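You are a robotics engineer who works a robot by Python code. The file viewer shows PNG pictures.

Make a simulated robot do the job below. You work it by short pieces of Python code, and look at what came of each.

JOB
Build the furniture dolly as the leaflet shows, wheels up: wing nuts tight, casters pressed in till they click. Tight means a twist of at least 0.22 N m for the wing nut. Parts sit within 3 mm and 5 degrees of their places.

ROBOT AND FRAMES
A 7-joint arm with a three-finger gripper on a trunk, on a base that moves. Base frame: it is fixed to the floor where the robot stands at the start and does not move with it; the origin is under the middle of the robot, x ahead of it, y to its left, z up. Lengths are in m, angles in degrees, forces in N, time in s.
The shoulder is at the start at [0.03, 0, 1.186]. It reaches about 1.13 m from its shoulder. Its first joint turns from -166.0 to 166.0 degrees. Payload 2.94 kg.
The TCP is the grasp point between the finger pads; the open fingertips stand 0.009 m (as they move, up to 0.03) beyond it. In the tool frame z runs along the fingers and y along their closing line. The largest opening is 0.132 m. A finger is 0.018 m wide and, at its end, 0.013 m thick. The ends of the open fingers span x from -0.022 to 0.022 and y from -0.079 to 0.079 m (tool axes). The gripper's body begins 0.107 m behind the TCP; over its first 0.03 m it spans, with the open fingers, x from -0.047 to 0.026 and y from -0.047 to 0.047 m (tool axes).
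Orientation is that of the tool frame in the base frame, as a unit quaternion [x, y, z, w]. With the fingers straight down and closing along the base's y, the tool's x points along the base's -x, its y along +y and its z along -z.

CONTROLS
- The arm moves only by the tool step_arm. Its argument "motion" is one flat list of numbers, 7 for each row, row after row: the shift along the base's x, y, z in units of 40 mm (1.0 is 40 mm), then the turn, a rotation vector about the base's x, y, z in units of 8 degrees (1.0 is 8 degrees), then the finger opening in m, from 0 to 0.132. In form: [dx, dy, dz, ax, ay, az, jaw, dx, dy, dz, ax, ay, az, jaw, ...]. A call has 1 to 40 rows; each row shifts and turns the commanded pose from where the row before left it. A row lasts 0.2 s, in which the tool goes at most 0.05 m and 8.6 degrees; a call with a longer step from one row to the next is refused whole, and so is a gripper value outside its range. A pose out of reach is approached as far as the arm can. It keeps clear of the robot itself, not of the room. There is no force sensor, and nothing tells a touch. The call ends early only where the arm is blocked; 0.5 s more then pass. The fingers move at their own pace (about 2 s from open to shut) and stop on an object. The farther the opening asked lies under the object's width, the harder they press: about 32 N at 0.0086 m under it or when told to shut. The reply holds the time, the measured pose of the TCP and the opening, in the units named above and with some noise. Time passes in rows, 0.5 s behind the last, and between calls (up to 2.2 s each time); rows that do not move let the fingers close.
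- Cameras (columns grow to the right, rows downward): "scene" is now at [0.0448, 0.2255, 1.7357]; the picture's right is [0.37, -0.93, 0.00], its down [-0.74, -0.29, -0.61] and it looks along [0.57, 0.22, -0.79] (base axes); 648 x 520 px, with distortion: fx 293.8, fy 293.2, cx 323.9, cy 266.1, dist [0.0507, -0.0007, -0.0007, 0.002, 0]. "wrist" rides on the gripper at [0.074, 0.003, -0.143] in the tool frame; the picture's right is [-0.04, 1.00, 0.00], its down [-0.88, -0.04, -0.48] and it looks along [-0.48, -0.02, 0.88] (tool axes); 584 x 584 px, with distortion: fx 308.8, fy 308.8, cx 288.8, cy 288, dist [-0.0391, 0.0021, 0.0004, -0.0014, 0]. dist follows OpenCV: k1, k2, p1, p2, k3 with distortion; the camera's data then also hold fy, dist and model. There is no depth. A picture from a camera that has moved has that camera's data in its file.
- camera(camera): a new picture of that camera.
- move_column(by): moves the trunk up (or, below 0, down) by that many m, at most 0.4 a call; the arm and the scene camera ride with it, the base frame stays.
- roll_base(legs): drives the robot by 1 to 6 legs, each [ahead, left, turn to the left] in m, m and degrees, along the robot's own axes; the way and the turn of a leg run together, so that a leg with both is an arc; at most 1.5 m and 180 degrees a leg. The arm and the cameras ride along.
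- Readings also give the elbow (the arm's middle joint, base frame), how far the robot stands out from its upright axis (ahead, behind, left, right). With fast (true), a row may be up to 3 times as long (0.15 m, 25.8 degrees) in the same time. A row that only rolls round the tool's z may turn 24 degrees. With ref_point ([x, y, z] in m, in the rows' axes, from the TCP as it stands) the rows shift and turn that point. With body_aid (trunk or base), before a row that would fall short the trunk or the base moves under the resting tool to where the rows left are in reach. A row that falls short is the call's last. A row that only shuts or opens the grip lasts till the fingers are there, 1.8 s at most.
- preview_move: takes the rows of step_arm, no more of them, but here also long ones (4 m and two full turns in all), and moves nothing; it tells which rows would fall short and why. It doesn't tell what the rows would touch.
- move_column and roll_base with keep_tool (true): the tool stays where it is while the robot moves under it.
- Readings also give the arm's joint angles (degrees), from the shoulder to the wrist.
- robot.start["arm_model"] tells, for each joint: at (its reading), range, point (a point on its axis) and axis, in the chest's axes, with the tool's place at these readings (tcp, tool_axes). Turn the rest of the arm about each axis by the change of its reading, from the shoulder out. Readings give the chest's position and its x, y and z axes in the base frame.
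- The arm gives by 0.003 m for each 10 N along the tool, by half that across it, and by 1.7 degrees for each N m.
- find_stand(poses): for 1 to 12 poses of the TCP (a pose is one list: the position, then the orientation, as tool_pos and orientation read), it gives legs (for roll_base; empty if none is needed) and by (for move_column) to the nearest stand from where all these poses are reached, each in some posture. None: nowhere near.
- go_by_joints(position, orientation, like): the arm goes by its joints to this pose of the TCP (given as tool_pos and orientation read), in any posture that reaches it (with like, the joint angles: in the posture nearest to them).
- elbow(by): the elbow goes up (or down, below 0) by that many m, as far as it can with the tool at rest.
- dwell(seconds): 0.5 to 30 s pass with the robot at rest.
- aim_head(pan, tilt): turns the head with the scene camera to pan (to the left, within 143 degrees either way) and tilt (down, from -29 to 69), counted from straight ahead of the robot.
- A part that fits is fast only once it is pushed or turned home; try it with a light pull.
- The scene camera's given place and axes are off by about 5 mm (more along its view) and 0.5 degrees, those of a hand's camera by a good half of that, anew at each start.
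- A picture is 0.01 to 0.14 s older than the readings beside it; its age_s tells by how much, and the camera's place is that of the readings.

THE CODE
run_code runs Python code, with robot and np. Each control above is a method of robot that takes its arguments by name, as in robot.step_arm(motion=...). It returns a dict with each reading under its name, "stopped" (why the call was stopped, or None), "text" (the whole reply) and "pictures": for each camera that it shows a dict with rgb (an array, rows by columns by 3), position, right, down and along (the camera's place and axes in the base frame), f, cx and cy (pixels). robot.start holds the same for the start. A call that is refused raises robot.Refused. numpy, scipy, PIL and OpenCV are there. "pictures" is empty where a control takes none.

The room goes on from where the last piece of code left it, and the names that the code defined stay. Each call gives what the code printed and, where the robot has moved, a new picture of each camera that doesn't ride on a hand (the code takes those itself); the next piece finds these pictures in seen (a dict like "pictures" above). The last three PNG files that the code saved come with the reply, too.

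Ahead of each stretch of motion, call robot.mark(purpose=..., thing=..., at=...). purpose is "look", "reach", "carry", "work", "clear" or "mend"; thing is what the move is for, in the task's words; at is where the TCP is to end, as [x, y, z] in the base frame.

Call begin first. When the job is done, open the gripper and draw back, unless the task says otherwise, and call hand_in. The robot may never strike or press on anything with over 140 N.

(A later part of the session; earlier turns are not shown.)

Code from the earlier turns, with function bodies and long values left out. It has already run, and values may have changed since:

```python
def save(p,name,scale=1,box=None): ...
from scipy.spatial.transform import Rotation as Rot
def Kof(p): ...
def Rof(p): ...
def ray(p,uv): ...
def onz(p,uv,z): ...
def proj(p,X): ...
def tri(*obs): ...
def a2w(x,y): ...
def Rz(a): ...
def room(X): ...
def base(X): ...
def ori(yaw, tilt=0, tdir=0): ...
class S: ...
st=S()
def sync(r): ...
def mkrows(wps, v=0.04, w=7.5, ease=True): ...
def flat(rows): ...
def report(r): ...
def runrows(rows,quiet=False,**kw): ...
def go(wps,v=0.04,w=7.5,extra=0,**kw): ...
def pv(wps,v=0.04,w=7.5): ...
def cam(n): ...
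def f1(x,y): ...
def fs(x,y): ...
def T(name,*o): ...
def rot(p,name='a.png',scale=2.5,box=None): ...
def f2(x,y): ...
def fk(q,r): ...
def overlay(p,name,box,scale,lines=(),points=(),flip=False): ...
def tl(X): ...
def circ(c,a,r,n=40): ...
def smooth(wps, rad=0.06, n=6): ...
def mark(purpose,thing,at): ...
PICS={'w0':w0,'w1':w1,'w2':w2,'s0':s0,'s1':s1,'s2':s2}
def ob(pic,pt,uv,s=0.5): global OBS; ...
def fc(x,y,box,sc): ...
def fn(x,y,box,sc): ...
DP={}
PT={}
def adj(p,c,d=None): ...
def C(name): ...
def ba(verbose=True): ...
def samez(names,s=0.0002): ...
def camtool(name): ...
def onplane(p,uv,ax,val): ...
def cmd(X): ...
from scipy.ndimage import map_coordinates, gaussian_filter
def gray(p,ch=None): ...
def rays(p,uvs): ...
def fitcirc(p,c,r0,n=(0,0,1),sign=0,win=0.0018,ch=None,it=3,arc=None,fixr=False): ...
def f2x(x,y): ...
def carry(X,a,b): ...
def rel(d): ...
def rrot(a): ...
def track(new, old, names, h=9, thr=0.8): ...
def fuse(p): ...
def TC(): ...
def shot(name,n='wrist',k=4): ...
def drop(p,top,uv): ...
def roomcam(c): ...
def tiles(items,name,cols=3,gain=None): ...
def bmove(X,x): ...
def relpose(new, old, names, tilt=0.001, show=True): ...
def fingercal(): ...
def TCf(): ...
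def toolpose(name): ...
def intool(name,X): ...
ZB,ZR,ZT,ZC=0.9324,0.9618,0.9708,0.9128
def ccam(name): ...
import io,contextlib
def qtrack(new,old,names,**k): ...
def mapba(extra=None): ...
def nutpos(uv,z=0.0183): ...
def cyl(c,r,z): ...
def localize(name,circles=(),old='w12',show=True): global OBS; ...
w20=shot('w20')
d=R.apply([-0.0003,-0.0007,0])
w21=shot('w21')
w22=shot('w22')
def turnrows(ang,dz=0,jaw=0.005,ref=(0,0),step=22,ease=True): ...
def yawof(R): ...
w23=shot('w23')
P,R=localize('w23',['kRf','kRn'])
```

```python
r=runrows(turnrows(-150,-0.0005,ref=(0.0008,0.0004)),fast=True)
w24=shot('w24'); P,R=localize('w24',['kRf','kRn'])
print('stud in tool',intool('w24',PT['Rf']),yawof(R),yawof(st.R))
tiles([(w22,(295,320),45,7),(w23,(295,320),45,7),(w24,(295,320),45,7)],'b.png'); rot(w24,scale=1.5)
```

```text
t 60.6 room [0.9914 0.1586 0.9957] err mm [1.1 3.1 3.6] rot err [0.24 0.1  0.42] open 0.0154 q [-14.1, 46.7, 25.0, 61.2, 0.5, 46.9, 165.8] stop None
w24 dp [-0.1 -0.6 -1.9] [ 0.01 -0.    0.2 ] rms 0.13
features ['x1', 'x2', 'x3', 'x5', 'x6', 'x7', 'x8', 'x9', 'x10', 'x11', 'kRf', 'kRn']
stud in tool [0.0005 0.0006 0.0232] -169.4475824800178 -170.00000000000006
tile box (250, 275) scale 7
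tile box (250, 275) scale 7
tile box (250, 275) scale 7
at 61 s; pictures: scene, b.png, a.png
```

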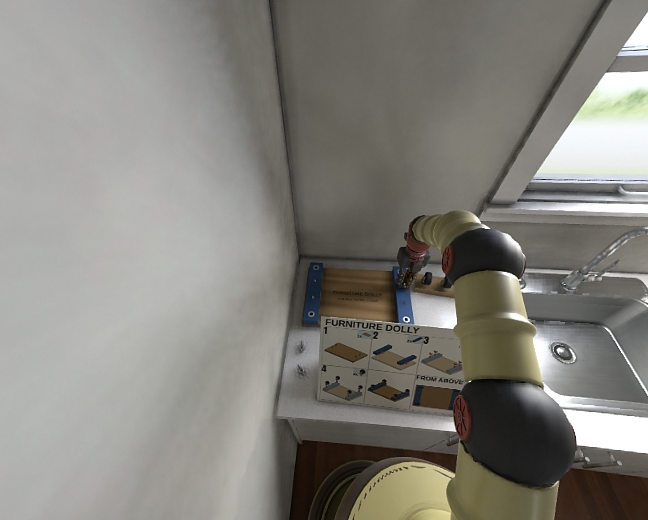

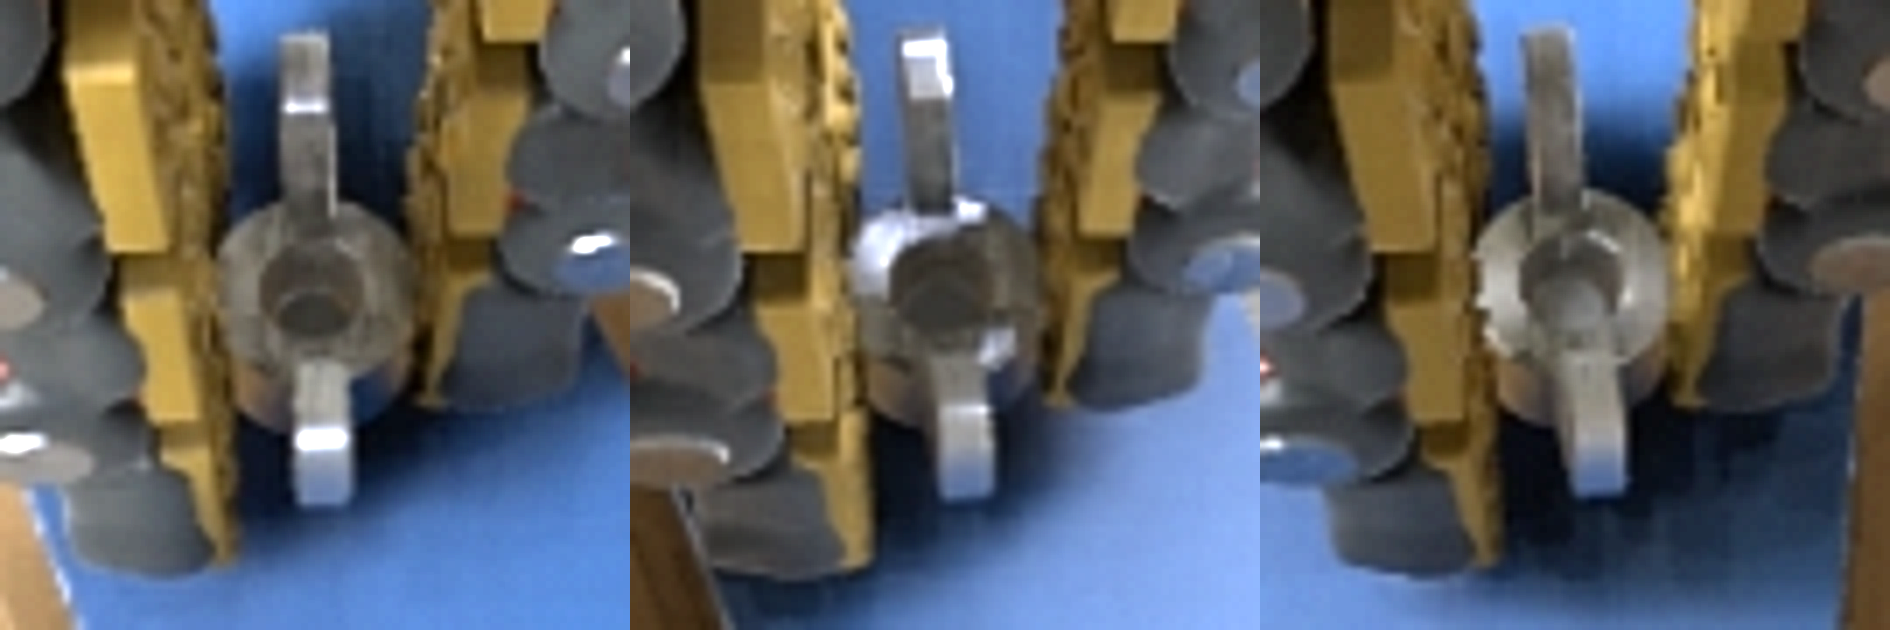

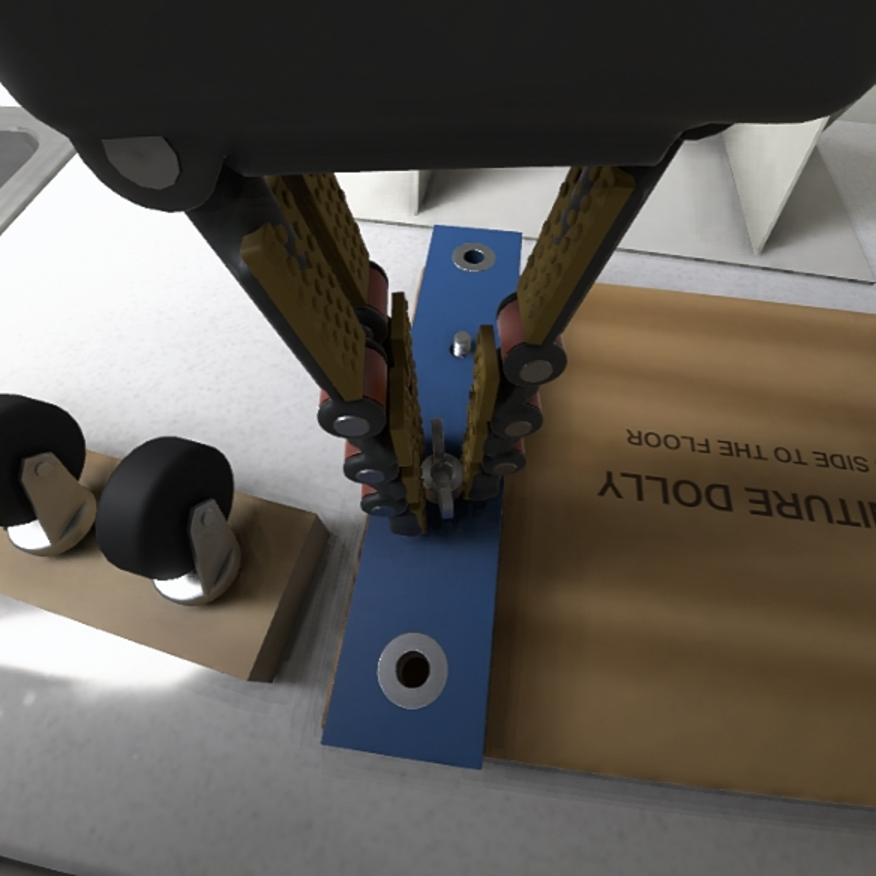

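```python
REF=(0.0006,0.0005)
def stroke(back,fwd,dzb=0,dzf=0,d=None,op=0.049):
    p0,R0_=st.p.copy(),st.R
    rows=[[0]*6+[op]]+turnrows(back,dzb,op,REF)
    if d is not None:
        for x in rows[1:]: x[:3]=list(np.array(x[:3])+np.array(d)/0.04/(len(rows)-1))
    rows+=[[0]*6+[0.005]]
    st.R=Rot.from_euler('z',back,degrees=True)*st.R
    if fwd: rows+=turnrows(-fwd,dzf,0.005,REF)
    st.p,st.R=p0,R0_
    return runrows(rows,fast=True)
NW=[25]
def look(circ_,stud,show=True):
    n='w%d'%NW[0]; NW[0]+=1; p=shot(n); P,R=localize(n,circ_,show=False)
    e=np.degrees((Rot.from_quat(st.r['orientation'])*st.R.inv()).as_rotvec())[2]
    if show: print(n,'stud in tool',intool(n,PT[stud]),'yaw pic %.2f cmd %.2f read err %.2f'%(yawof(R),yawof(st.R),e),'dp',np.round(room(DP[n][:3])*1000,1),np.round(np.degrees(DP[n][5]),2))
    return p
def nt(ps,name='b.png'):
    with contextlib.redirect_stdout(io.StringIO()): tiles([(p,(295,318),40,6) for p in ps],name,cols=4)
stroke(184,182.5); a=look(['kRf','kRn'],'Rf')
stroke(182.5,182.5); b=look(['kRf','kRn'],'Rf')
nt([w24,a,b])
```

```text
t 67.0 room [0.9935 0.1584 0.9915] err mm [ 3.2  3.  -0.6] rot err [ 0.56 -0.26 -0.14] open 0.0152 q [-14.0, 46.2, 25.5, 61.8, 0.8, 45.7, 164.6] stop None
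w25 stud in tool [-0.0008  0.0006  0.0194] yaw pic -168.64 cmd -168.50 read err -0.14 dp [-0.9 -0.6 -1.4] 0.01
t 73.7 room [0.9931 0.1583 0.9915] err mm [ 2.8  2.9 -0.6] rot err [ 0.34 -0.02 -0.14] open 0.0152 q [-14.1, 46.3, 25.5, 61.5, 0.6, 46.2, 164.7] stop None
w26 stud in tool [-0.0003  0.0007  0.0197] yaw pic -168.36 cmd -168.50 read err -0.14 dp [-0.6 -0.  -1. ] 0.24
at 74 s; pictures: scene, b.png
```

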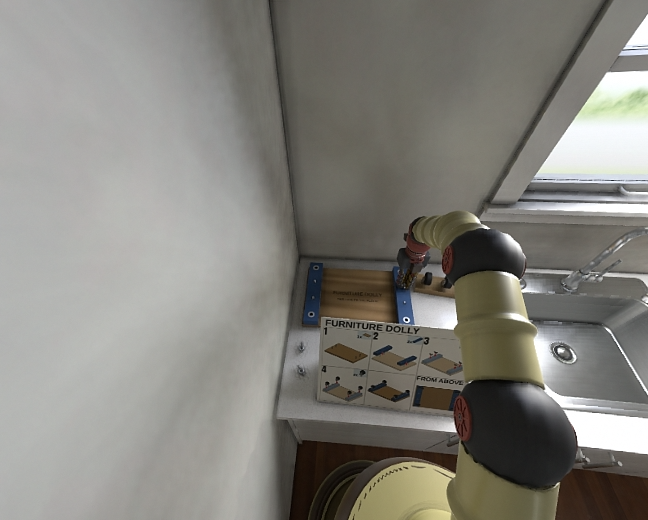

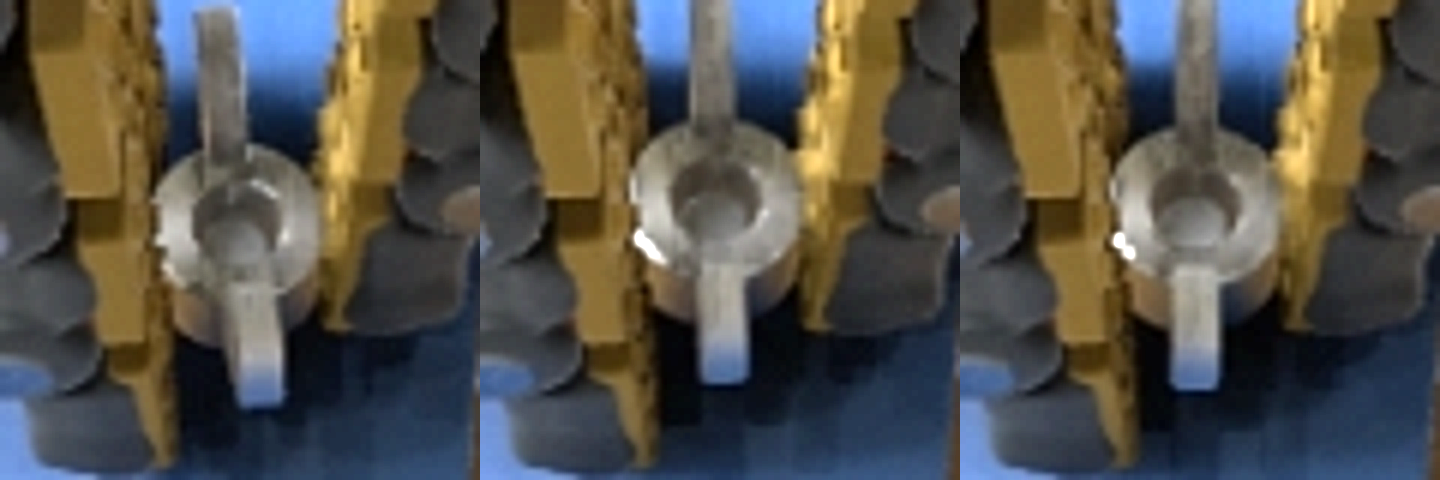

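```python
def hubfit(name,stud,z0=None):
    # height of the hub's top, from its outer rim, assuming it is centred on the stud
    c=C(name); out=[]
    best=None
    X0=PT[stud]+[0,0,0.004 if z0 is None else z0]
    X,rr,e=fitcirc(c,X0,0.0082,win=0.0012,it=3,ch=[1,0.5,-0.3],arc=[yawof(toolpose(name)[1])+s*a for s in(1,-1) for a in list(range(25,70,4))],fixr=True)
    Xb,rb,eb=fitcirc(c,X0,0.0042,win=0.001,it=3,arc=[yawof(toolpose(name)[1])+a for a in range(-110,111,8)])
    for Y in (X,Xb):
        z,res=drop(c,PT[stud],proj(c,Y)[0]); out.append((round((z-ZT)*1000,2),round(res*1000,2)))
    return out,round(rb,5)
for n in ('w22','w24','w25','w26'): print(n,hubfit(n,'Rf',0.005))
with contextlib.redirect_stdout(io.StringIO()): tiles([(PICS[n],(295,314),16,12) for n in('w22','w24','w25','w26')],'b.png',cols=4)
```

```text
w22 ([(np.float64(8.19), np.float64(0.27)), (np.float64(7.09), np.float64(0.33))], np.float64(0.00433))
w24 ([(np.float64(7.04), np.float64(0.09)), (np.float64(6.08), np.float64(0.14))], np.float64(0.0043))
w25 ([(np.float64(5.93), np.float64(0.02)), (np.float64(4.75), np.float64(0.22))], np.float64(0.0043))
w26 ([(np.float64(5.66), np.float64(0.04)), (np.float64(4.43), np.float64(0.21))], np.float64(0.00426))
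at 74 s; pictures: b.png
```

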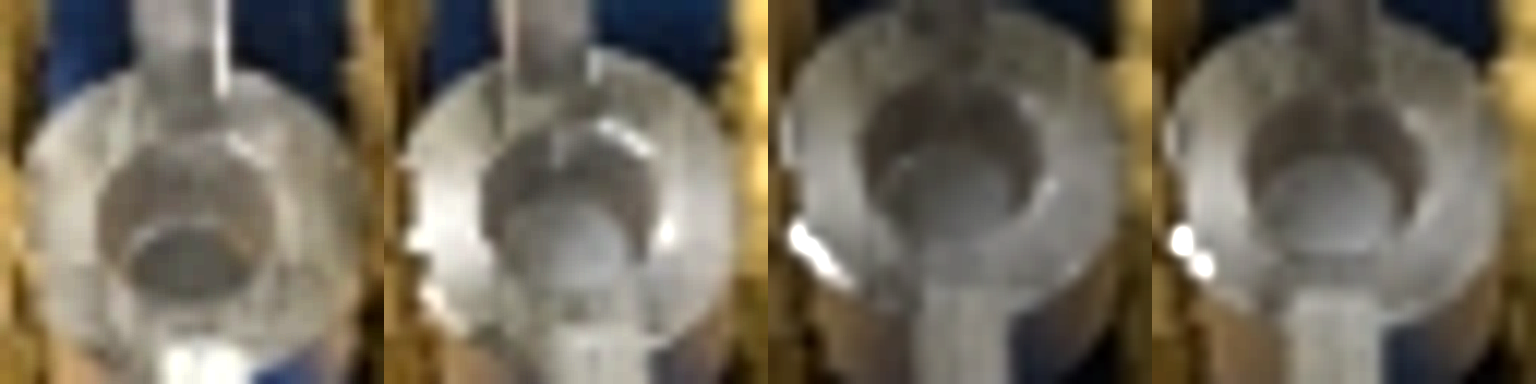

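```python
ps=[]
for b_,f_ in [(177.5,180),(180,180),(180,180)]:
    stroke(b_,f_); ps.append(look(['kRf','kRn'],'Rf')); print(hubfit('w%d'%(NW[0]-1),'Rf',0.003)[0])
with contextlib.redirect_stdout(io.StringIO()): tiles([(p,(295,314),24,8) for p in ps],'b.png',cols=4)
```

```text
t 80.2 room [0.993  0.1582 0.9912] err mm [ 2.7  2.8 -0.9] rot err [ 0.35  0.09 -0.11] open 0.0152 q [-14.1, 46.5, 25.4, 61.4, 0.6, 46.3, 167.2] stop None
w27 stud in tool [-0.0004  0.0007  0.0195] yaw pic -170.93 cmd -171.00 read err -0.11 dp [-0.7 -0.1 -1. ] 0.17
[(np.float64(5.15), np.float64(0.08)), (np.float64(3.8), np.float64(0.24))]
t 86.4 room [0.9914 0.1588 0.9929] err mm [1.1 3.3 0.8] rot err [ 0.21 -0.25 -0.11] open 0.0152 q [-14.1, 46.2, 25.7, 61.7, 0.4, 45.9, 167.4] stop None
w28 stud in tool [-0.      0.0007  0.0196] yaw pic -170.95 cmd -171.00 read err -0.11 dp [ 0.1 -0.5 -2.3] 0.16
[(np.float64(4.34), np.float64(0.05)), (np.float64(3.11), np.float64(0.22))]
t 92.8 room [0.9917 0.1587 0.9932] err mm [1.4 3.2 1.1] rot err [ 0.36  0.2  -0.25] open 0.0152 q [-14.2, 46.5, 25.5, 61.4, 0.5, 46.5, 167.5] stop None
w29 stud in tool [-0.0002  0.0007  0.0199] yaw pic -170.98 cmd -171.00 read err -0.25 dp [ 0.2 -0.1 -2.4] 0.27
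[(np.float64(3.51), np.float64(0.1)), (np.float64(2.66), np.float64(0.3))]
at 93 s; pictures: scene, b.png
```

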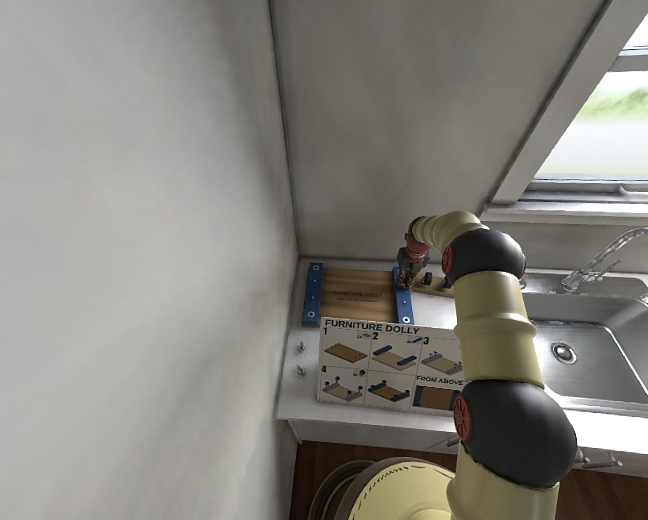

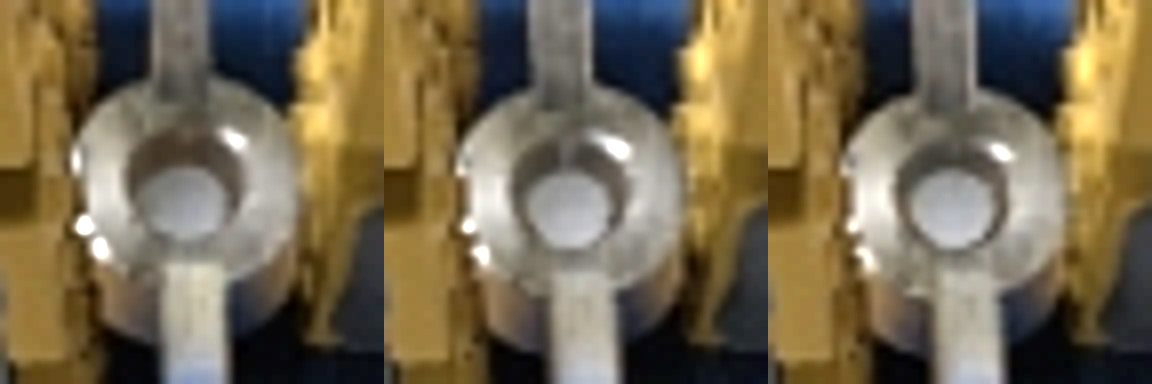

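```python
def wingang(p):
    # lateral place of the two wings (flipped picture), by paired edges
    g=gaussian_filter(np.rot90(p['rgb'].astype(float),2),(0.6,0.6,0)); out=[]
    for y0,y1,x0,x1,w in [(283,292,281,306,7.6),(333,341,284,312,8.2)]:
        gx=np.sqrt((np.gradient(g[y0:y1].mean(0),axis=0)**2).sum(1)); xs=np.arange(x0,x1,0.1)
        f=lambda x: map_coordinates(gx,[x],order=3)
        s=np.sqrt(np.maximum(f(xs-w/2),0)*np.maximum(f(xs+w/2),0)); out.append(xs[s.argmax()])
    return round(np.degrees(np.arctan2(out[1]-out[0],49))-2.3,1),np.round(out,1)
for n in ('w22','w23','w24','w25','w26','w27','w28','w29'): print(n,wingang(PICS[n]))
stroke(180,180); a=look(['kRf','kRn'],'Rf'); print(hubfit('w%d'%(NW[0]-1),'Rf',0.002)[0],wingang(a))
TOT=1410
nt([a])
```

```text
w22 (np.float64(0.6), array([293.2, 295.7]))
w23 (np.float64(3.5), array([292.4, 297.4]))
w24 (np.float64(5.8), array([290.7, 297.7]))
w25 (np.float64(9.1), array([285.2, 295.1]))
w26 (np.float64(6.9), array([285.9, 293.8]))
w27 (np.float64(8.9), array([285.3, 295. ]))
w28 (np.float64(10.5), array([284.8, 295.9]))
w29 (np.float64(10.4), array([284.8, 295.8]))
t 99.8 room [0.9915 0.1588 0.9931] err mm [1.3 3.4 1. ] rot err [ 0.22 -0.13 -0.11] open 0.0152 q [-14.2, 46.4, 25.5, 61.6, 0.4, 46.1, 167.4] stop None
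w30 stud in tool [-0.0002  0.0007  0.0198] yaw pic -170.93 cmd -171.00 read err -0.11 dp [ 0.4 -0.5 -2.5] 0.17
[(np.float64(2.99), np.float64(0.09)), (np.float64(1.97), np.float64(0.25))] (np.float64(10.2), array([284.8, 295.7]))
at 100 s; pictures: scene, b.png
```

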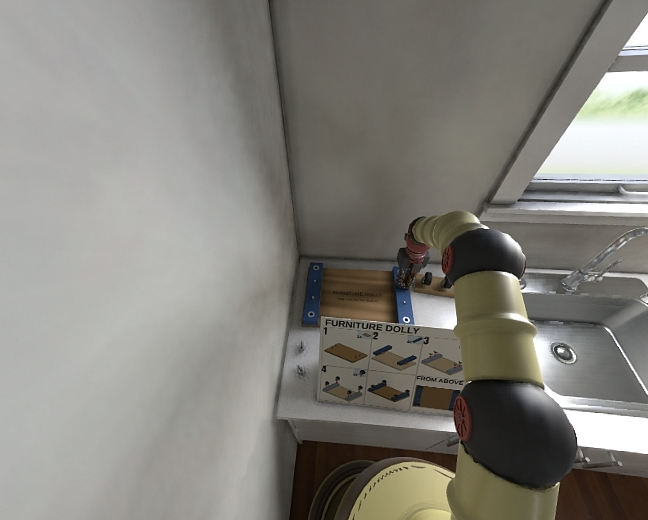

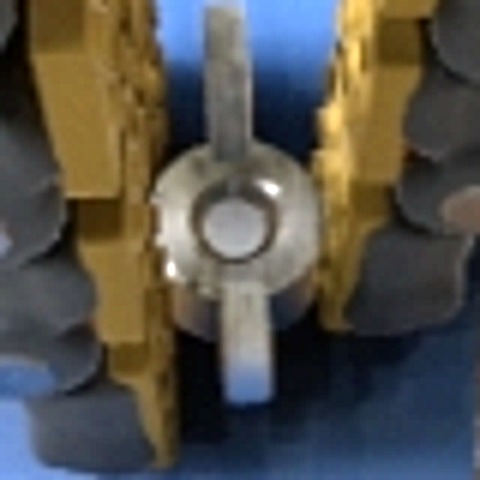

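```python
def wing(p):
    g=gaussian_filter(np.rot90(p['rgb'].astype(float),2),(0.6,0.6,0))
    gx=np.sqrt((np.gradient(g[333:341].mean(0),axis=0)**2).sum(1)); xs=np.arange(291,307,0.1); f=lambda x: map_coordinates(gx,[x],order=3)
    s=np.sqrt(np.maximum(f(xs-4.1),0)*np.maximum(f(xs+4.1),0)); return round(float((xs[s.argmax()]-295.4)*1.9),1)   # degrees the nut lags the hand
def yerr(): return float(np.degrees((Rot.from_quat(st.r['orientation'])*st.R.inv()).as_rotvec())[2])
def creep(ang,n,circ_,stud,w0_=None,lim=0.45):
    global TOT
    ps=[]
    for i in range(n):
        r=runrows(turnrows(-ang,0,0.005,REF,step=16,ease=False),fast=True,quiet=True); TOT+=ang
        p=look(circ_,stud); ps.append(p); w=wing(p); print('   total',TOT,'wing',w,'j7',r['joint angles'][6],'open',r['opening'])
        if r['stopped'] or yerr()>lim or (w0_ is not None and w-w0_>4): break
    return ps
stroke(180,90); TOT+=90; a=look(['kRf','kRn'],'Rf'); print(wing(a))
ps=[a]
if yerr()<0.45 and wing(a)<4: ps+=creep(30,3,['kRf','kRn'],'Rf',wing(a))
nt(ps)
```

```text
t 105.2 room [0.9926 0.1576 0.9924] err mm [2.1 3.3 0.3] rot err [-0.29  0.51  1.3 ] open 0.0164 q [-14.3, 46.9, 25.1, 60.9, -0.2, 47.2, 76.5] stop None
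w31 stud in tool [-0.0009 -0.0002  0.0204] yaw pic -79.59 cmd -81.00 read err 1.30 dp [ 0.4  0.5 -1.5] 0.1
15.8
at 105 s; pictures: scene, b.png
```

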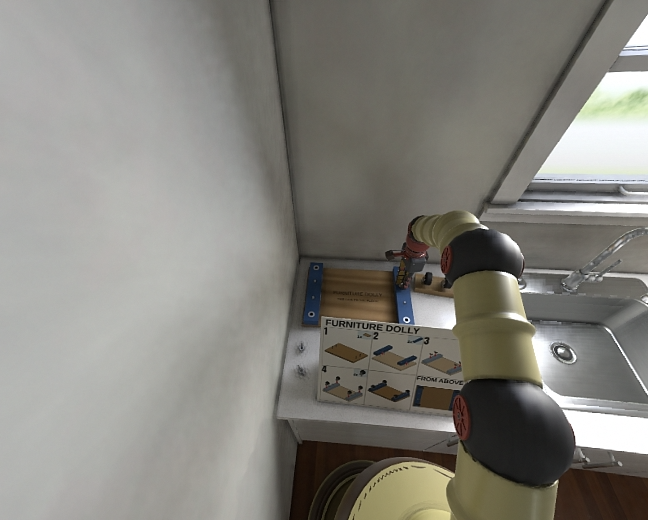

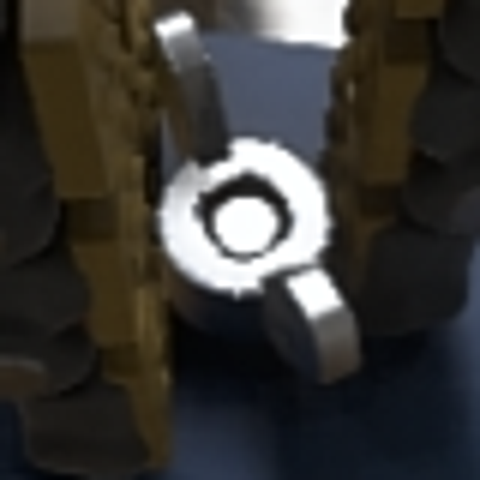

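```python
mark('clear','wing nut',st.p+[0,0,0.04])
r=runrows([[0]*6+[0.032]])
a=look(['kRf','kRn'],'Rf'); print(hubfit('w%d'%(NW[0]-1),'Rf',0.002)[0])
n4=PT['n4'].copy(); print(room(st.off),room(n4))
g=cmd(n4); g[2]=0.939
wps=smooth([(rel([0,0,0.05]),ori(-78),0.032),(g+[0,0,0.1]+base([0.02,0.01,0]),ori(62),0.032),(g+[0,0,0.045],ori(70.6),0.032,0.02),(g,ori(70.6),0.032,0.014)],[0.02,0.04,0])
mark('reach','wing nut',np.r_[n4[:2],0.94])
r=go(wps,v=0.025,w=12,fast=True)
wa=shot('wa'); c=C('wa')
X,rr,e=fitcirc(c,PT['n4'],0.0042,sign=1,win=0.0025,it=4); print(room(X),rr,e,intool('wa',X))
with contextlib.redirect_stdout(io.StringIO()): tiles([(a,(295,318),60,4),(wa,(295,318),60,4)],'b.png')
```

```text
t 106.5 room [0.9928 0.1576 0.9915] err mm [ 2.3  3.2 -0.6] rot err [-0.24  0.1   0.22] open 0.0313 q [-14.2, 46.6, 25.4, 61.3, -0.2, 46.6, 77.6] stop None
w32 stud in tool [0.0001 0.0005 0.0201] yaw pic -80.69 cmd -81.00 read err 0.22 dp [-0.3 -0.6 -1. ] 0.07
[(np.float64(0.55), np.float64(0.1)), (np.float64(1.6), np.float64(0.02))]
[0.0005 0.0015 0.0005] [0.827  0.028  0.9225]
t 110.9 room [0.8272 0.0291 0.94  ] err mm [0.7 2.6 1. ] rot err [-0.1  -0.05 -0.14] open 0.0313 q [-0.6, 33.0, 37.9, 81.0, 0.2, 27.7, -87.6] stop None
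[0.8274 0.0277 0.9225] 0.004354883342220476 0.1568581992050571 [ 0.0008 -0.0003  0.0178]
at 111 s; pictures: scene, b.png
```

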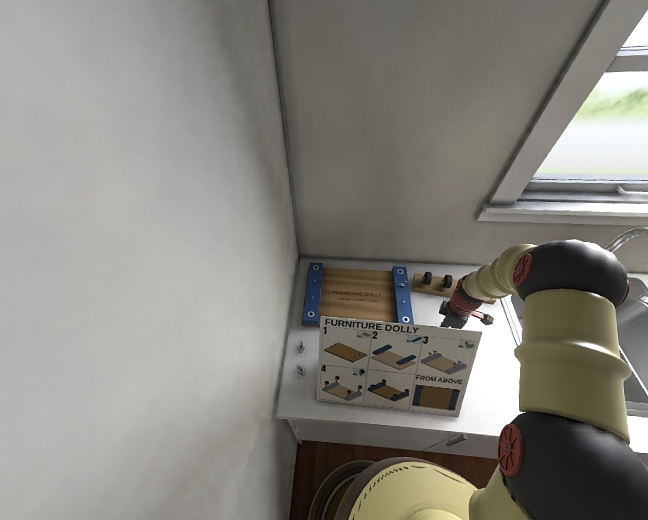

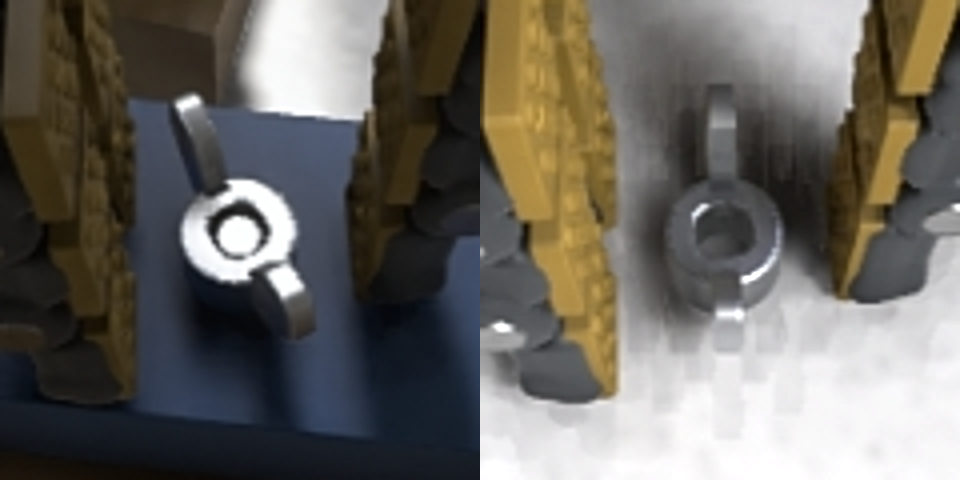

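```python
r=runrows([[0]*6+[0.005]])
wb=shot('wb'); X,rr,e=fitcirc(C('wb'),X,0.0042,sign=1,win=0.0015,it=4); NT=intool('wb',X); print(NT,rr,e)
P,R=toolpose('w20'); off20=P-PICS['w20']['cmd'][0]; print(room(off20))
tg=PT['Rn']+[0,0,0.0325]-ori(160).apply([0.0008,0.0005,0])-off20*[1,1,0]
wps=smooth([(rel([0.0,0,0.08]),ori(100),0.005),(tg+[0,0,0.025],ori(157),0.005),(tg,ori(160),0.005,0.012)],[0.04,0.02])
mark('carry','wing nut',PT['Rn']+[0,0,0.025])
r=go(wps,v=0.025,w=8)
a=look(['kRf','kRn'],'Rn'); nm='w%d'%(NW[0]-1)
overlay(C(nm),'a.png',(265,230,315,295),10,[(cyl(PT['Rn'],.0031,ZT),'yellow')],flip=True)
```

```text
t 111.8 room [0.8276 0.0296 0.9396] err mm [1.1 3.2 0.6] rot err [-0.1  -0.05 -0.14] open 0.0154 q [-0.6, 33.8, 36.6, 81.8, 0.0, 27.5, -87.5] stop None
[0.0006 0.001  0.0171] 0.004133724151053822 0.2641528099065519
[ 0.0015  0.0027 -0.0002]
t 114.9 room [0.9176 0.1579 1.0034] err mm [0.9 2.5 0.1] rot err [ 0.29 -0.22 -0.24] open 0.0154 q [-13.7, 35.3, 30.6, 75.1, 0.5, 38.5, -164.1] stop None
w33 stud in tool [0.0006 0.0003 0.0313] yaw pic 159.93 cmd 160.00 read err -0.24 dp [-0.3 -0.3 -1.4] 0.16
at 115 s; pictures: scene, a.png
```

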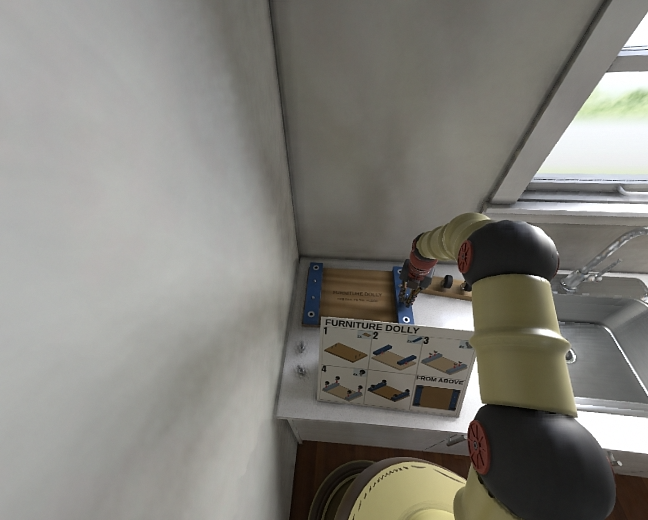

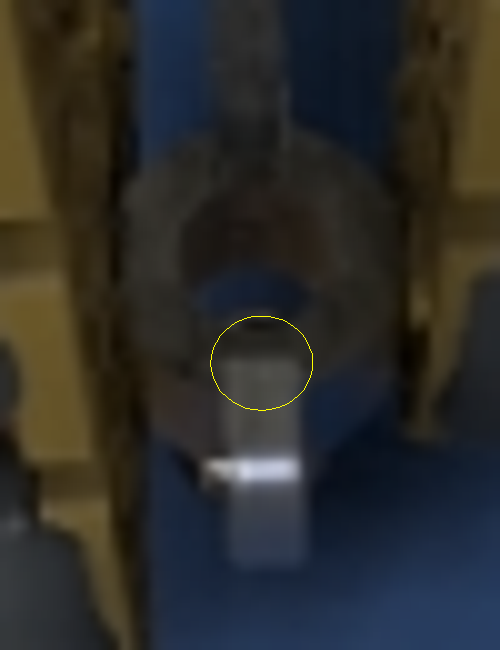

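```python
P,R=toolpose(nm); d=R.apply([-0.0002,-0.0003,0])
r=go([(st.p+d+[0,0,-0.002],st.R,0.005),(st.p+d+[0,0,-0.0095],st.R,0.005)],v=0.003)
a=look(['kRf','kRn'],'Rn'); nm='w%d'%(NW[0]-1); print(hubfit(nm,'Rn',0.007)[0],wing(a)); ps=[a]
if intool(nm,PT['Rn'])[2]<0.0255:
    mark('work','wing nut',PT['Rn']+[0,0,0.02])
    r=runrows(turnrows(-330,-0.001,ref=(0.0008,0.0004)),fast=True); TOT=330
    b=look(['kRf','kRn'],'Rn'); print(hubfit('w%d'%(NW[0]-1),'Rn',0.006)[0],wing(b)); ps.append(b)
nt(ps)
```

```text
t 116.1 room [0.9174 0.158  0.9945] err mm [0.8 2.2 0.7] rot err [ 0.18 -0.18 -0.35] open 0.0154 q [-13.8, 36.0, 30.9, 74.8, 0.4, 37.7, -163.8] stop None
w34 stud in tool [0.0007 0.0006 0.0228] yaw pic 159.89 cmd 160.00 read err -0.35 dp [ 0.2 -0.1 -0.9] 0.11
[(np.float64(8.43), np.float64(0.15)), (np.float64(7.7), np.float64(0.2))] 0.0
t 119.7 room [0.9167 0.1574 0.9931] err mm [0.4 2.  0.3] rot err [ 0.23 -0.02  0.17] open 0.0149 q [-13.8, 36.0, 31.3, 74.3, 0.4, 38.0, 165.8] stop None
w35 stud in tool [0.0003 0.0008 0.0212] yaw pic -169.67 cmd -170.00 read err 0.17 dp [ 0.9  0.1 -1.3] 0.14
[(np.float64(6.65), np.float64(0.05)), (np.float64(5.74), np.float64(0.09))] 3.4
at 120 s; pictures: scene, b.png
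```

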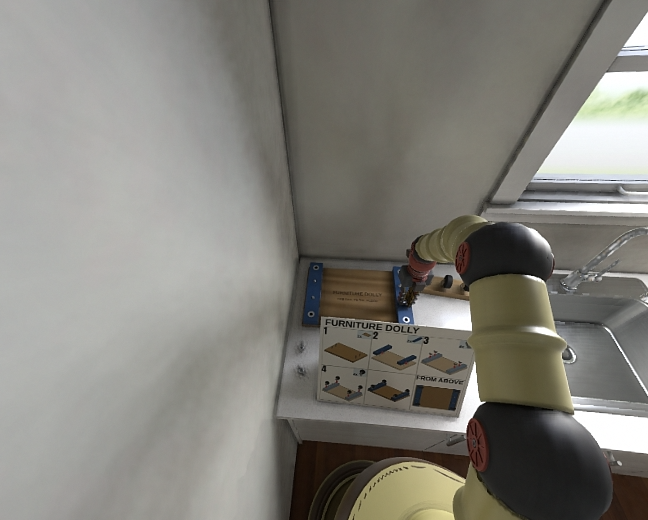

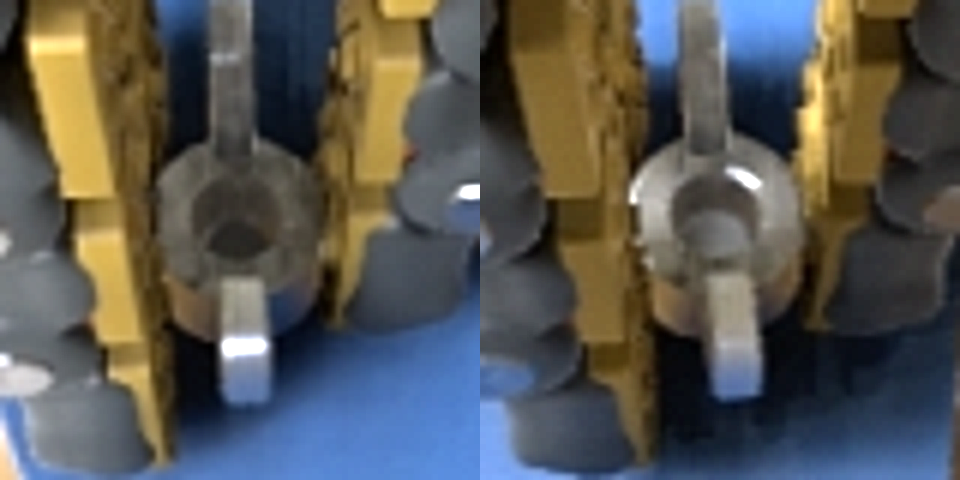

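```python
def rundown(n,circ_,stud,zs=0.0198,fwd=180,minh=2.3):
    global TOT
    ps=[]
    for i in range(n):
        nm='w%d'%(NW[0]-1); w=wing(PICS[nm]); z=intool(nm,PT[stud])[2]
        w=float(np.clip(w,-4,6)) if abs(w)>1.5 else 0
        dz=-(z-zs) if (i==0 and z-zs>0.0006) else 0
        stroke(180+w,fwd+(w if fwd==180 else 0),dzb=dz*0.8); TOT+=fwd
        p=look(circ_,stud); ps.append(p); nm='w%d'%(NW[0]-1)
        h=hubfit(nm,stud,0.0018+max(0,1440-TOT)/360*0.00125)[0]; print('   total',TOT,'height',float(h[0][0]),float(h[1][0]),'wing',wing(p))
        if st.r['stopped'] or yerr()>0.6 or abs(wing(p))>7 or abs(st.r['opening']-0.0152)>0.001: print('stop'); break
    return ps
_rep=report
def report(r):
    p=np.array(r['tool_pos']);R=Rot.from_quat(r['orientation'])
    print('t',r['clock'],'room',room(p),'err',np.round(room(p-st.p)*1000,1),np.round(room(np.degrees((R*st.R.inv()).as_rotvec())),2),'open',r['opening'],'j7',r['joint angles'][6],r['stopped'] or '')
ps=rundown(5,['kRf','kRn'],'Rn')
with contextlib.redirect_stdout(io.StringIO()): tiles([(p,(295,314),24,6) for p in ps],'b.png',cols=5)
```

```text
t 126.2 room [0.9169 0.158  0.9908] err [ 0.5  2.6 -0.8] [ 0.36  0.21 -0.06] open 0.0153 j7 165.6 
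w36 stud in tool [0.0003 0.0007 0.019 ] yaw pic -169.89 cmd -170.00 read err -0.06 dp [ 0.7 -0.4 -1. ] 0.15
   total 510 height 6.03 4.88 wing 3.8
t 132.9 room [0.917  0.1581 0.9908] err [ 0.7  2.7 -0.8] [ 0.36  0.21 -0.06] open 0.0154 j7 165.8 
w37 stud in tool [0.     0.0008 0.019 ] yaw pic -169.94 cmd -170.00 read err -0.06 dp [ 0.7 -0.4 -1. ] 0.13
   total 690 height 5.26 4.1 wing 0.4
t 139.3 room [0.9173 0.1582 0.9908] err [ 0.9  2.8 -0.8] [ 0.46 -0.03 -0.19] open 0.0154 j7 165.8 
w38 stud in tool [-0.0001  0.0007  0.0189] yaw pic -169.88 cmd -170.00 read err -0.19 dp [ 0.5 -0.6 -1.1] 0.24
   total 870 height 4.96 3.88 wing -0.2
t 145.5 room [0.9171 0.1582 0.9909] err [ 0.7  2.8 -0.7] [ 0.01  0.11 -0.06] open 0.0154 j7 166.2 
w39 stud in tool [0.0002 0.0008 0.019 ] yaw pic -169.91 cmd -170.00 read err -0.06 dp [ 1.  -0.6 -1.2] 0.19
   total 1050 height 4.04 3.22 wing 1.3
t 152.3 room [0.9178 0.1576 0.9906] err [ 1.5  2.2 -1. ] [0.35 0.09 0.06] open 0.0154 j7 165.7 
w40 stud in tool [-0.0003  0.0008  0.0184] yaw pic -169.85 cmd -170.00 read err 0.06 dp [ 0.4 -0.  -1.5] 0.09
   total 1230 height 3.66 2.5 wing 1.0
at 152 s; pictures: scene, b.png
```

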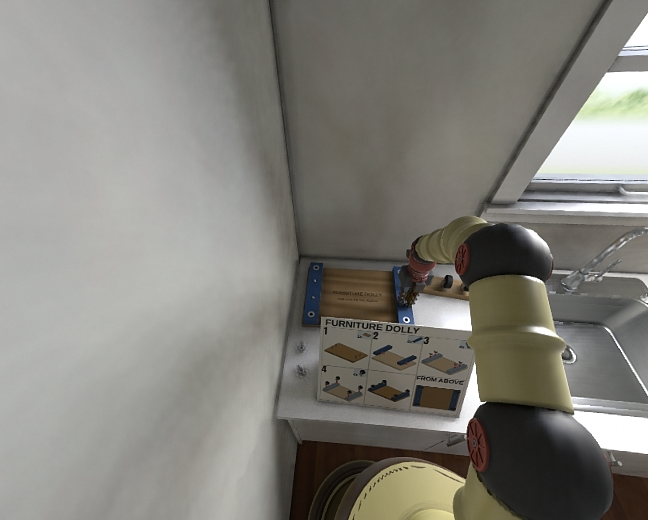

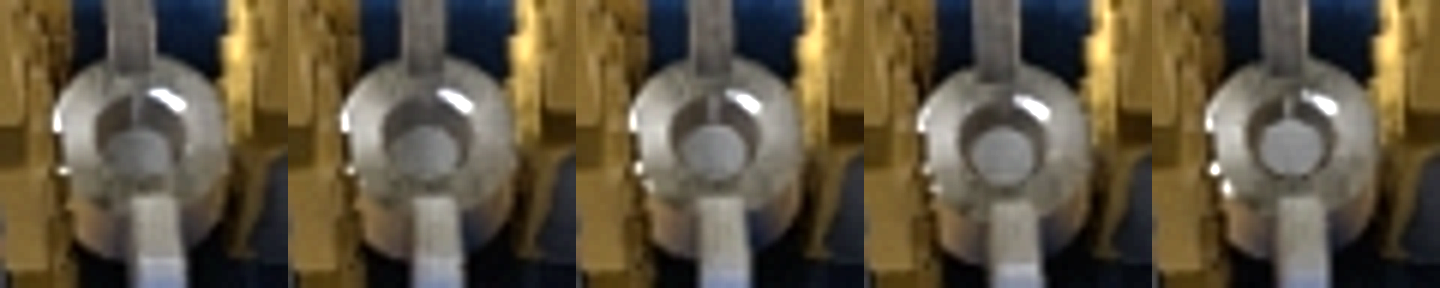

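```python
def tighten(circ_,stud,step=15,n=8,base_=0.1,goal=0.6):
    global TOT
    ps=[]
    for i in range(n):
        r=runrows(turnrows(-step,0,0.005,REF,step=8,ease=False),fast=True,quiet=True); TOT+=step
        p=look(circ_,stud); ps.append(p); print('   total',TOT,'wing',wing(p),'open',r['opening'])
        if r['stopped'] or yerr()-base_>goal or wing(p)>14: break
    return ps
stroke(181,151); TOT+=150; a=look(['kRf','kRn'],'Rn'); print(TOT,wing(a)); ps=[a]
if yerr()<0.6 and wing(a)<5:
    stroke(180,45); TOT+=45; a=look(['kRf','kRn'],'Rn'); print(TOT,wing(a)); ps.append(a)
    if yerr()<0.7 and wing(a)<10: ps+=tighten(['kRf','kRn'],'Rn')
nt(ps[-4:])
```

```text
t 158.3 room [0.9171 0.1574 0.992 ] err [0.9 2.4 0.4] [0.2  0.16 0.04] open 0.0154 j7 135.6 
w41 stud in tool [-0.0001  0.001   0.0197] yaw pic -139.86 cmd -140.00 read err 0.04 dp [ 0.5 -0.2 -1.6] 0.1
1380 1.0
t 163.3 room [0.9196 0.1564 0.9915] err [ 2.1  1.9 -0.1] [-0.4   0.31 -0.08] open 0.0154 j7 1.9 
w42 stud in tool [0.0001 0.0006 0.0201] yaw pic -4.93 cmd -5.00 read err -0.08 dp [ 0.7  0.3 -0.9] 0.2
1425 1.7
w43 stud in tool [0.     0.0007 0.0199] yaw pic -19.70 cmd -20.00 read err 0.22 dp [ 0.7  0.4 -1. ] 0.11
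   total 1440 wing 1.5 open 0.0154
w44 stud in tool [-0.0002  0.0008  0.0196] yaw pic -34.75 cmd -35.00 read err 0.26 dp [ 2.  -0.2 -1.2] 0.04
   total 1455 wing 3.8 open 0.0154
w45 stud in tool [-0.0001  0.0006  0.0196] yaw pic -49.92 cmd -50.00 read err -0.01 dp [ 2.  -0.4 -1.3] 0.12
   total 1470 wing 16.2 open 0.0154
at 165 s; pictures: scene, b.png
```

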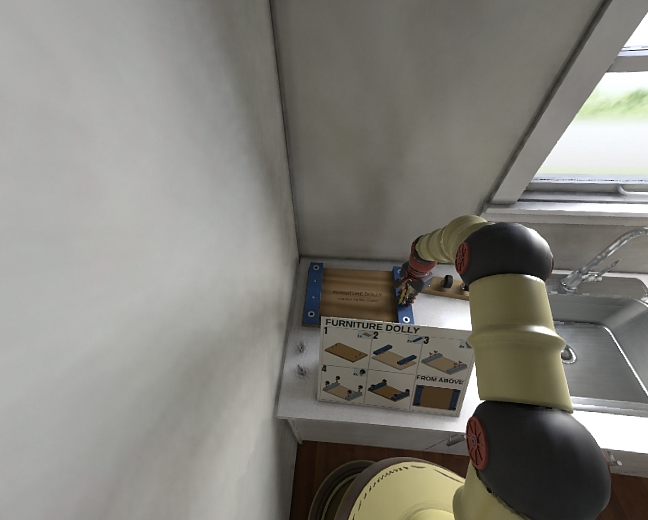

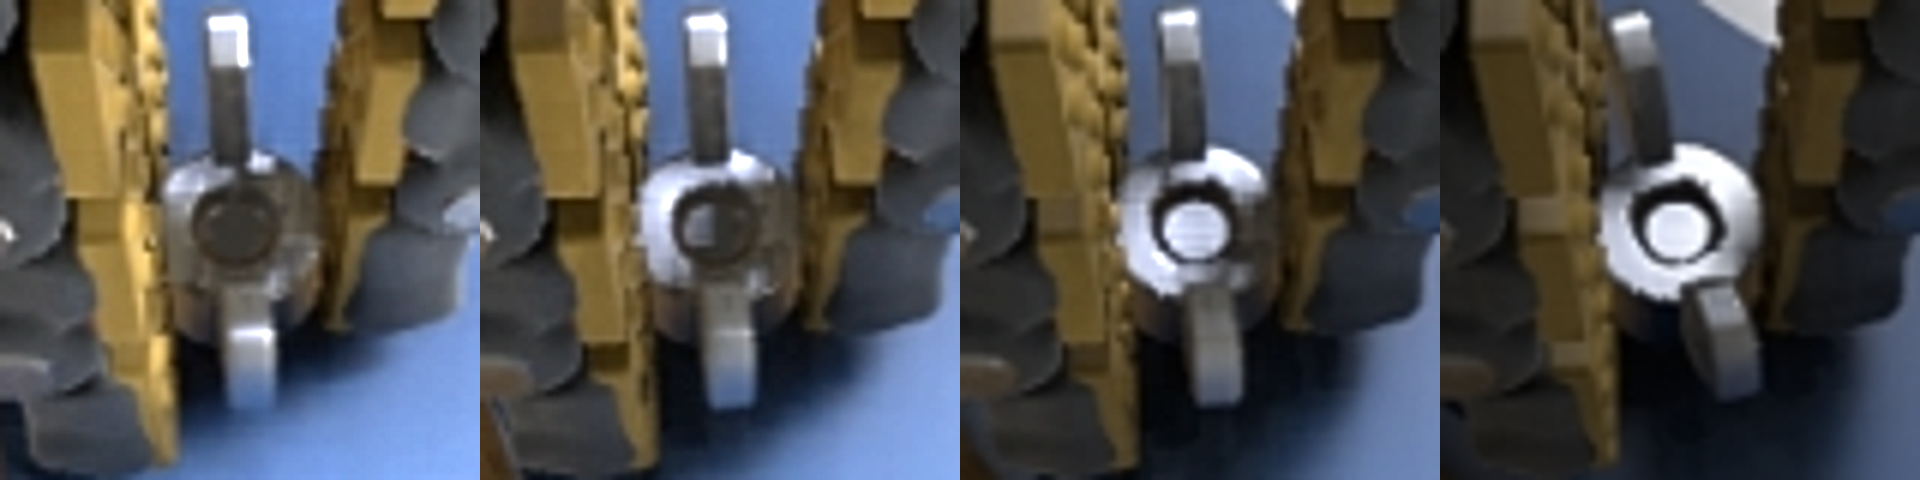

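```python
def tighten(circ_,stud,step=15,n=8,base_=0.1,goal=0.65):
    global TOT
    ps=[]
    for i in range(n):
        r=runrows(turnrows(-step,0,0.005,REF,step=8,ease=False),fast=True,quiet=True); TOT+=step
        p=look(circ_,stud); ps.append(p); print('   total',TOT,'wing',wing(p),'open',r['opening'])
        if r['stopped'] or yerr()-base_>goal or abs(np.degrees(DP['w%d'%(NW[0]-1)][5]))>0.8: break
    return ps
ps=tighten(['kRf','kRn'],'Rn',step=8,n=5)
nt(ps[-4:])
```

```text
w46 stud in tool [-0.0002  0.0005  0.0196] yaw pic -57.35 cmd -58.00 read err 0.52 dp [ 2.  -0.  -1.4] 0.14
   total 1478 wing 19.8 open 0.0154
w47 stud in tool [-0.0003  0.0004  0.0195] yaw pic -65.05 cmd -66.00 read err 0.86 dp [ 2.  -0.5 -1.2] 0.09
   total 1486 wing 21.9 open 0.0154
at 167 s; pictures: scene, b.png
```

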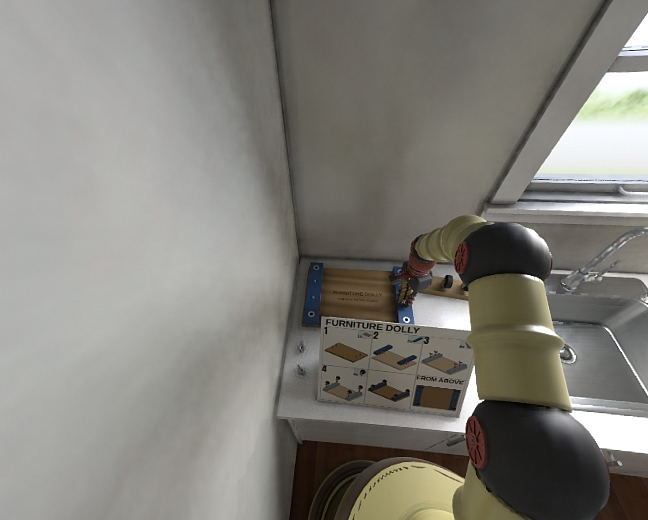

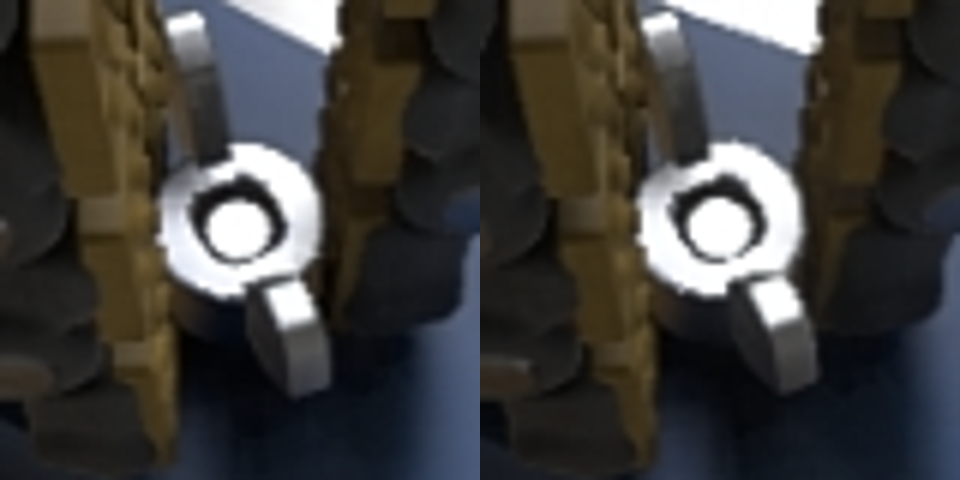

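```python
tighten(['kRf','kRn'],'Rn',step=4,n=1); e1=yerr()
mark('clear','wing nut',st.p+[0,0,0.04])
r=runrows([[0]*6+[0.032]]); a=look(['kRf','kRn'],'Rn'); print('twist',(e1-yerr())/1.7,hubfit('w%d'%(NW[0]-1),'Rn',0.002)[0])
c=C('w2')
for n,A,B in [('n2',(331,1170),(303,1322)),('n1',(243,1520),(322,1672))]:
    A,B=[room(onz(c,fc(*x,(170,280),7),0.932)) for x in (A,B)]; print(n,(A+B)/2,np.linalg.norm(A-B),np.degrees(np.arctan2(*(A-B)[1::-1])),room(PT[n]))
for n in('lTL','lBL'): print(n,room(PT[n]))
for pic,uvs in [('w15',[(232*4/3,870*4/3),(313*4/3,240*4/3)]),('w12',[(214,1160),(285,700)])]:
    print([room(onz(C(pic),f2x(*uv),ZC)) for uv in uvs])
```

```text
w48 stud in tool [-0.0003  0.0003  0.0195] yaw pic -69.04 cmd -70.00 read err 0.96 dp [ 1.3 -0.2 -2.1] 0.05
   total 1490 wing 21.9 open 0.0155
t 168.1 room [0.9182 0.1561 0.9923] err [1.4 1.8 0.7] [-0.25  0.24 -0.06] open 0.0325 j7 66.8 
w49 stud in tool [0.0003 0.0009 0.0195] yaw pic -70.12 cmd -70.00 read err -0.06 dp [ 0.8 -0.  -1.9] -0.02
twist 0.6028466778420906 [(np.float64(0.77), np.float64(0.06)), (np.float64(1.26), np.float64(0.05))]
n2 [0.7405 0.5106 0.932 ] 0.03683233362606928 1.6649461476263918 [0.7412 0.5112 0.9223]
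n1 [0.6631 0.5015 0.932 ] 0.039109144029666115 42.13004645209086 [0.6641 0.5023 0.9224]
lTL [0.7315 0.4407 1.1745]
lBL [0.5779 0.4457 0.9208]
[array([0.8293, 0.5631, 0.9128]), array([1.1409, 0.565 , 0.9128])]
[array([0.8185, 0.5618, 0.9128]), array([0.9721, 0.5659, 0.9128])]
at 168 s; pictures: scene
```

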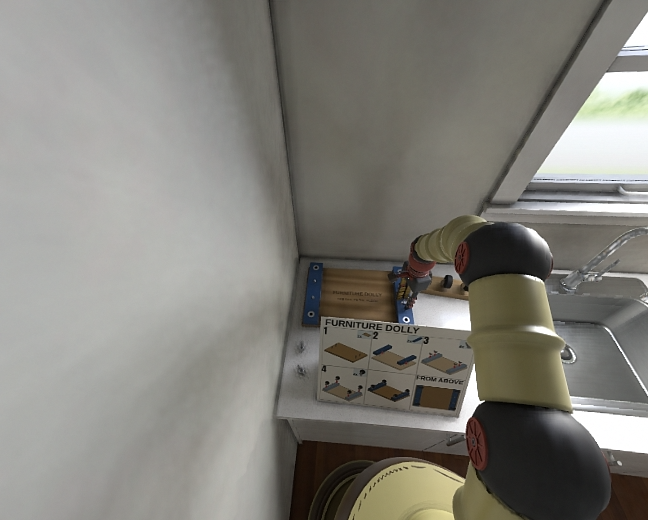

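```python
st.off=base([0.0015,0.003,0.0])
wps=smooth([(rel([0,0,0.055]),ori(-62),0.032),(cmd(base([0.91,0.30,1.05])),ori(70),0.032),(cmd(base([0.87,0.46,1.04])),ori(168),0.032),(cmd(base([0.815,0.497,1.02])),ori(180),0.032)],[0.025,0.05,0.04])
mark('reach','wing nut',np.r_[PT['n2'][:2],0.94])
r=go(wps,v=0.03,w=13,fast=True); print(r['joint angles'])
wc=shot('wc'); rot(wc,scale=2)
```

```text
t 173.3 room [0.8146 0.4962 1.0201] err [1.1 2.2 0.1] [0.04 0.23 0.01] open 0.0325 j7 -152.0 
[-46.0, 30.0, 32.6, 79.8, 0.5, 37.3, -152.0]
at 173 s; pictures: scene, a.png
```

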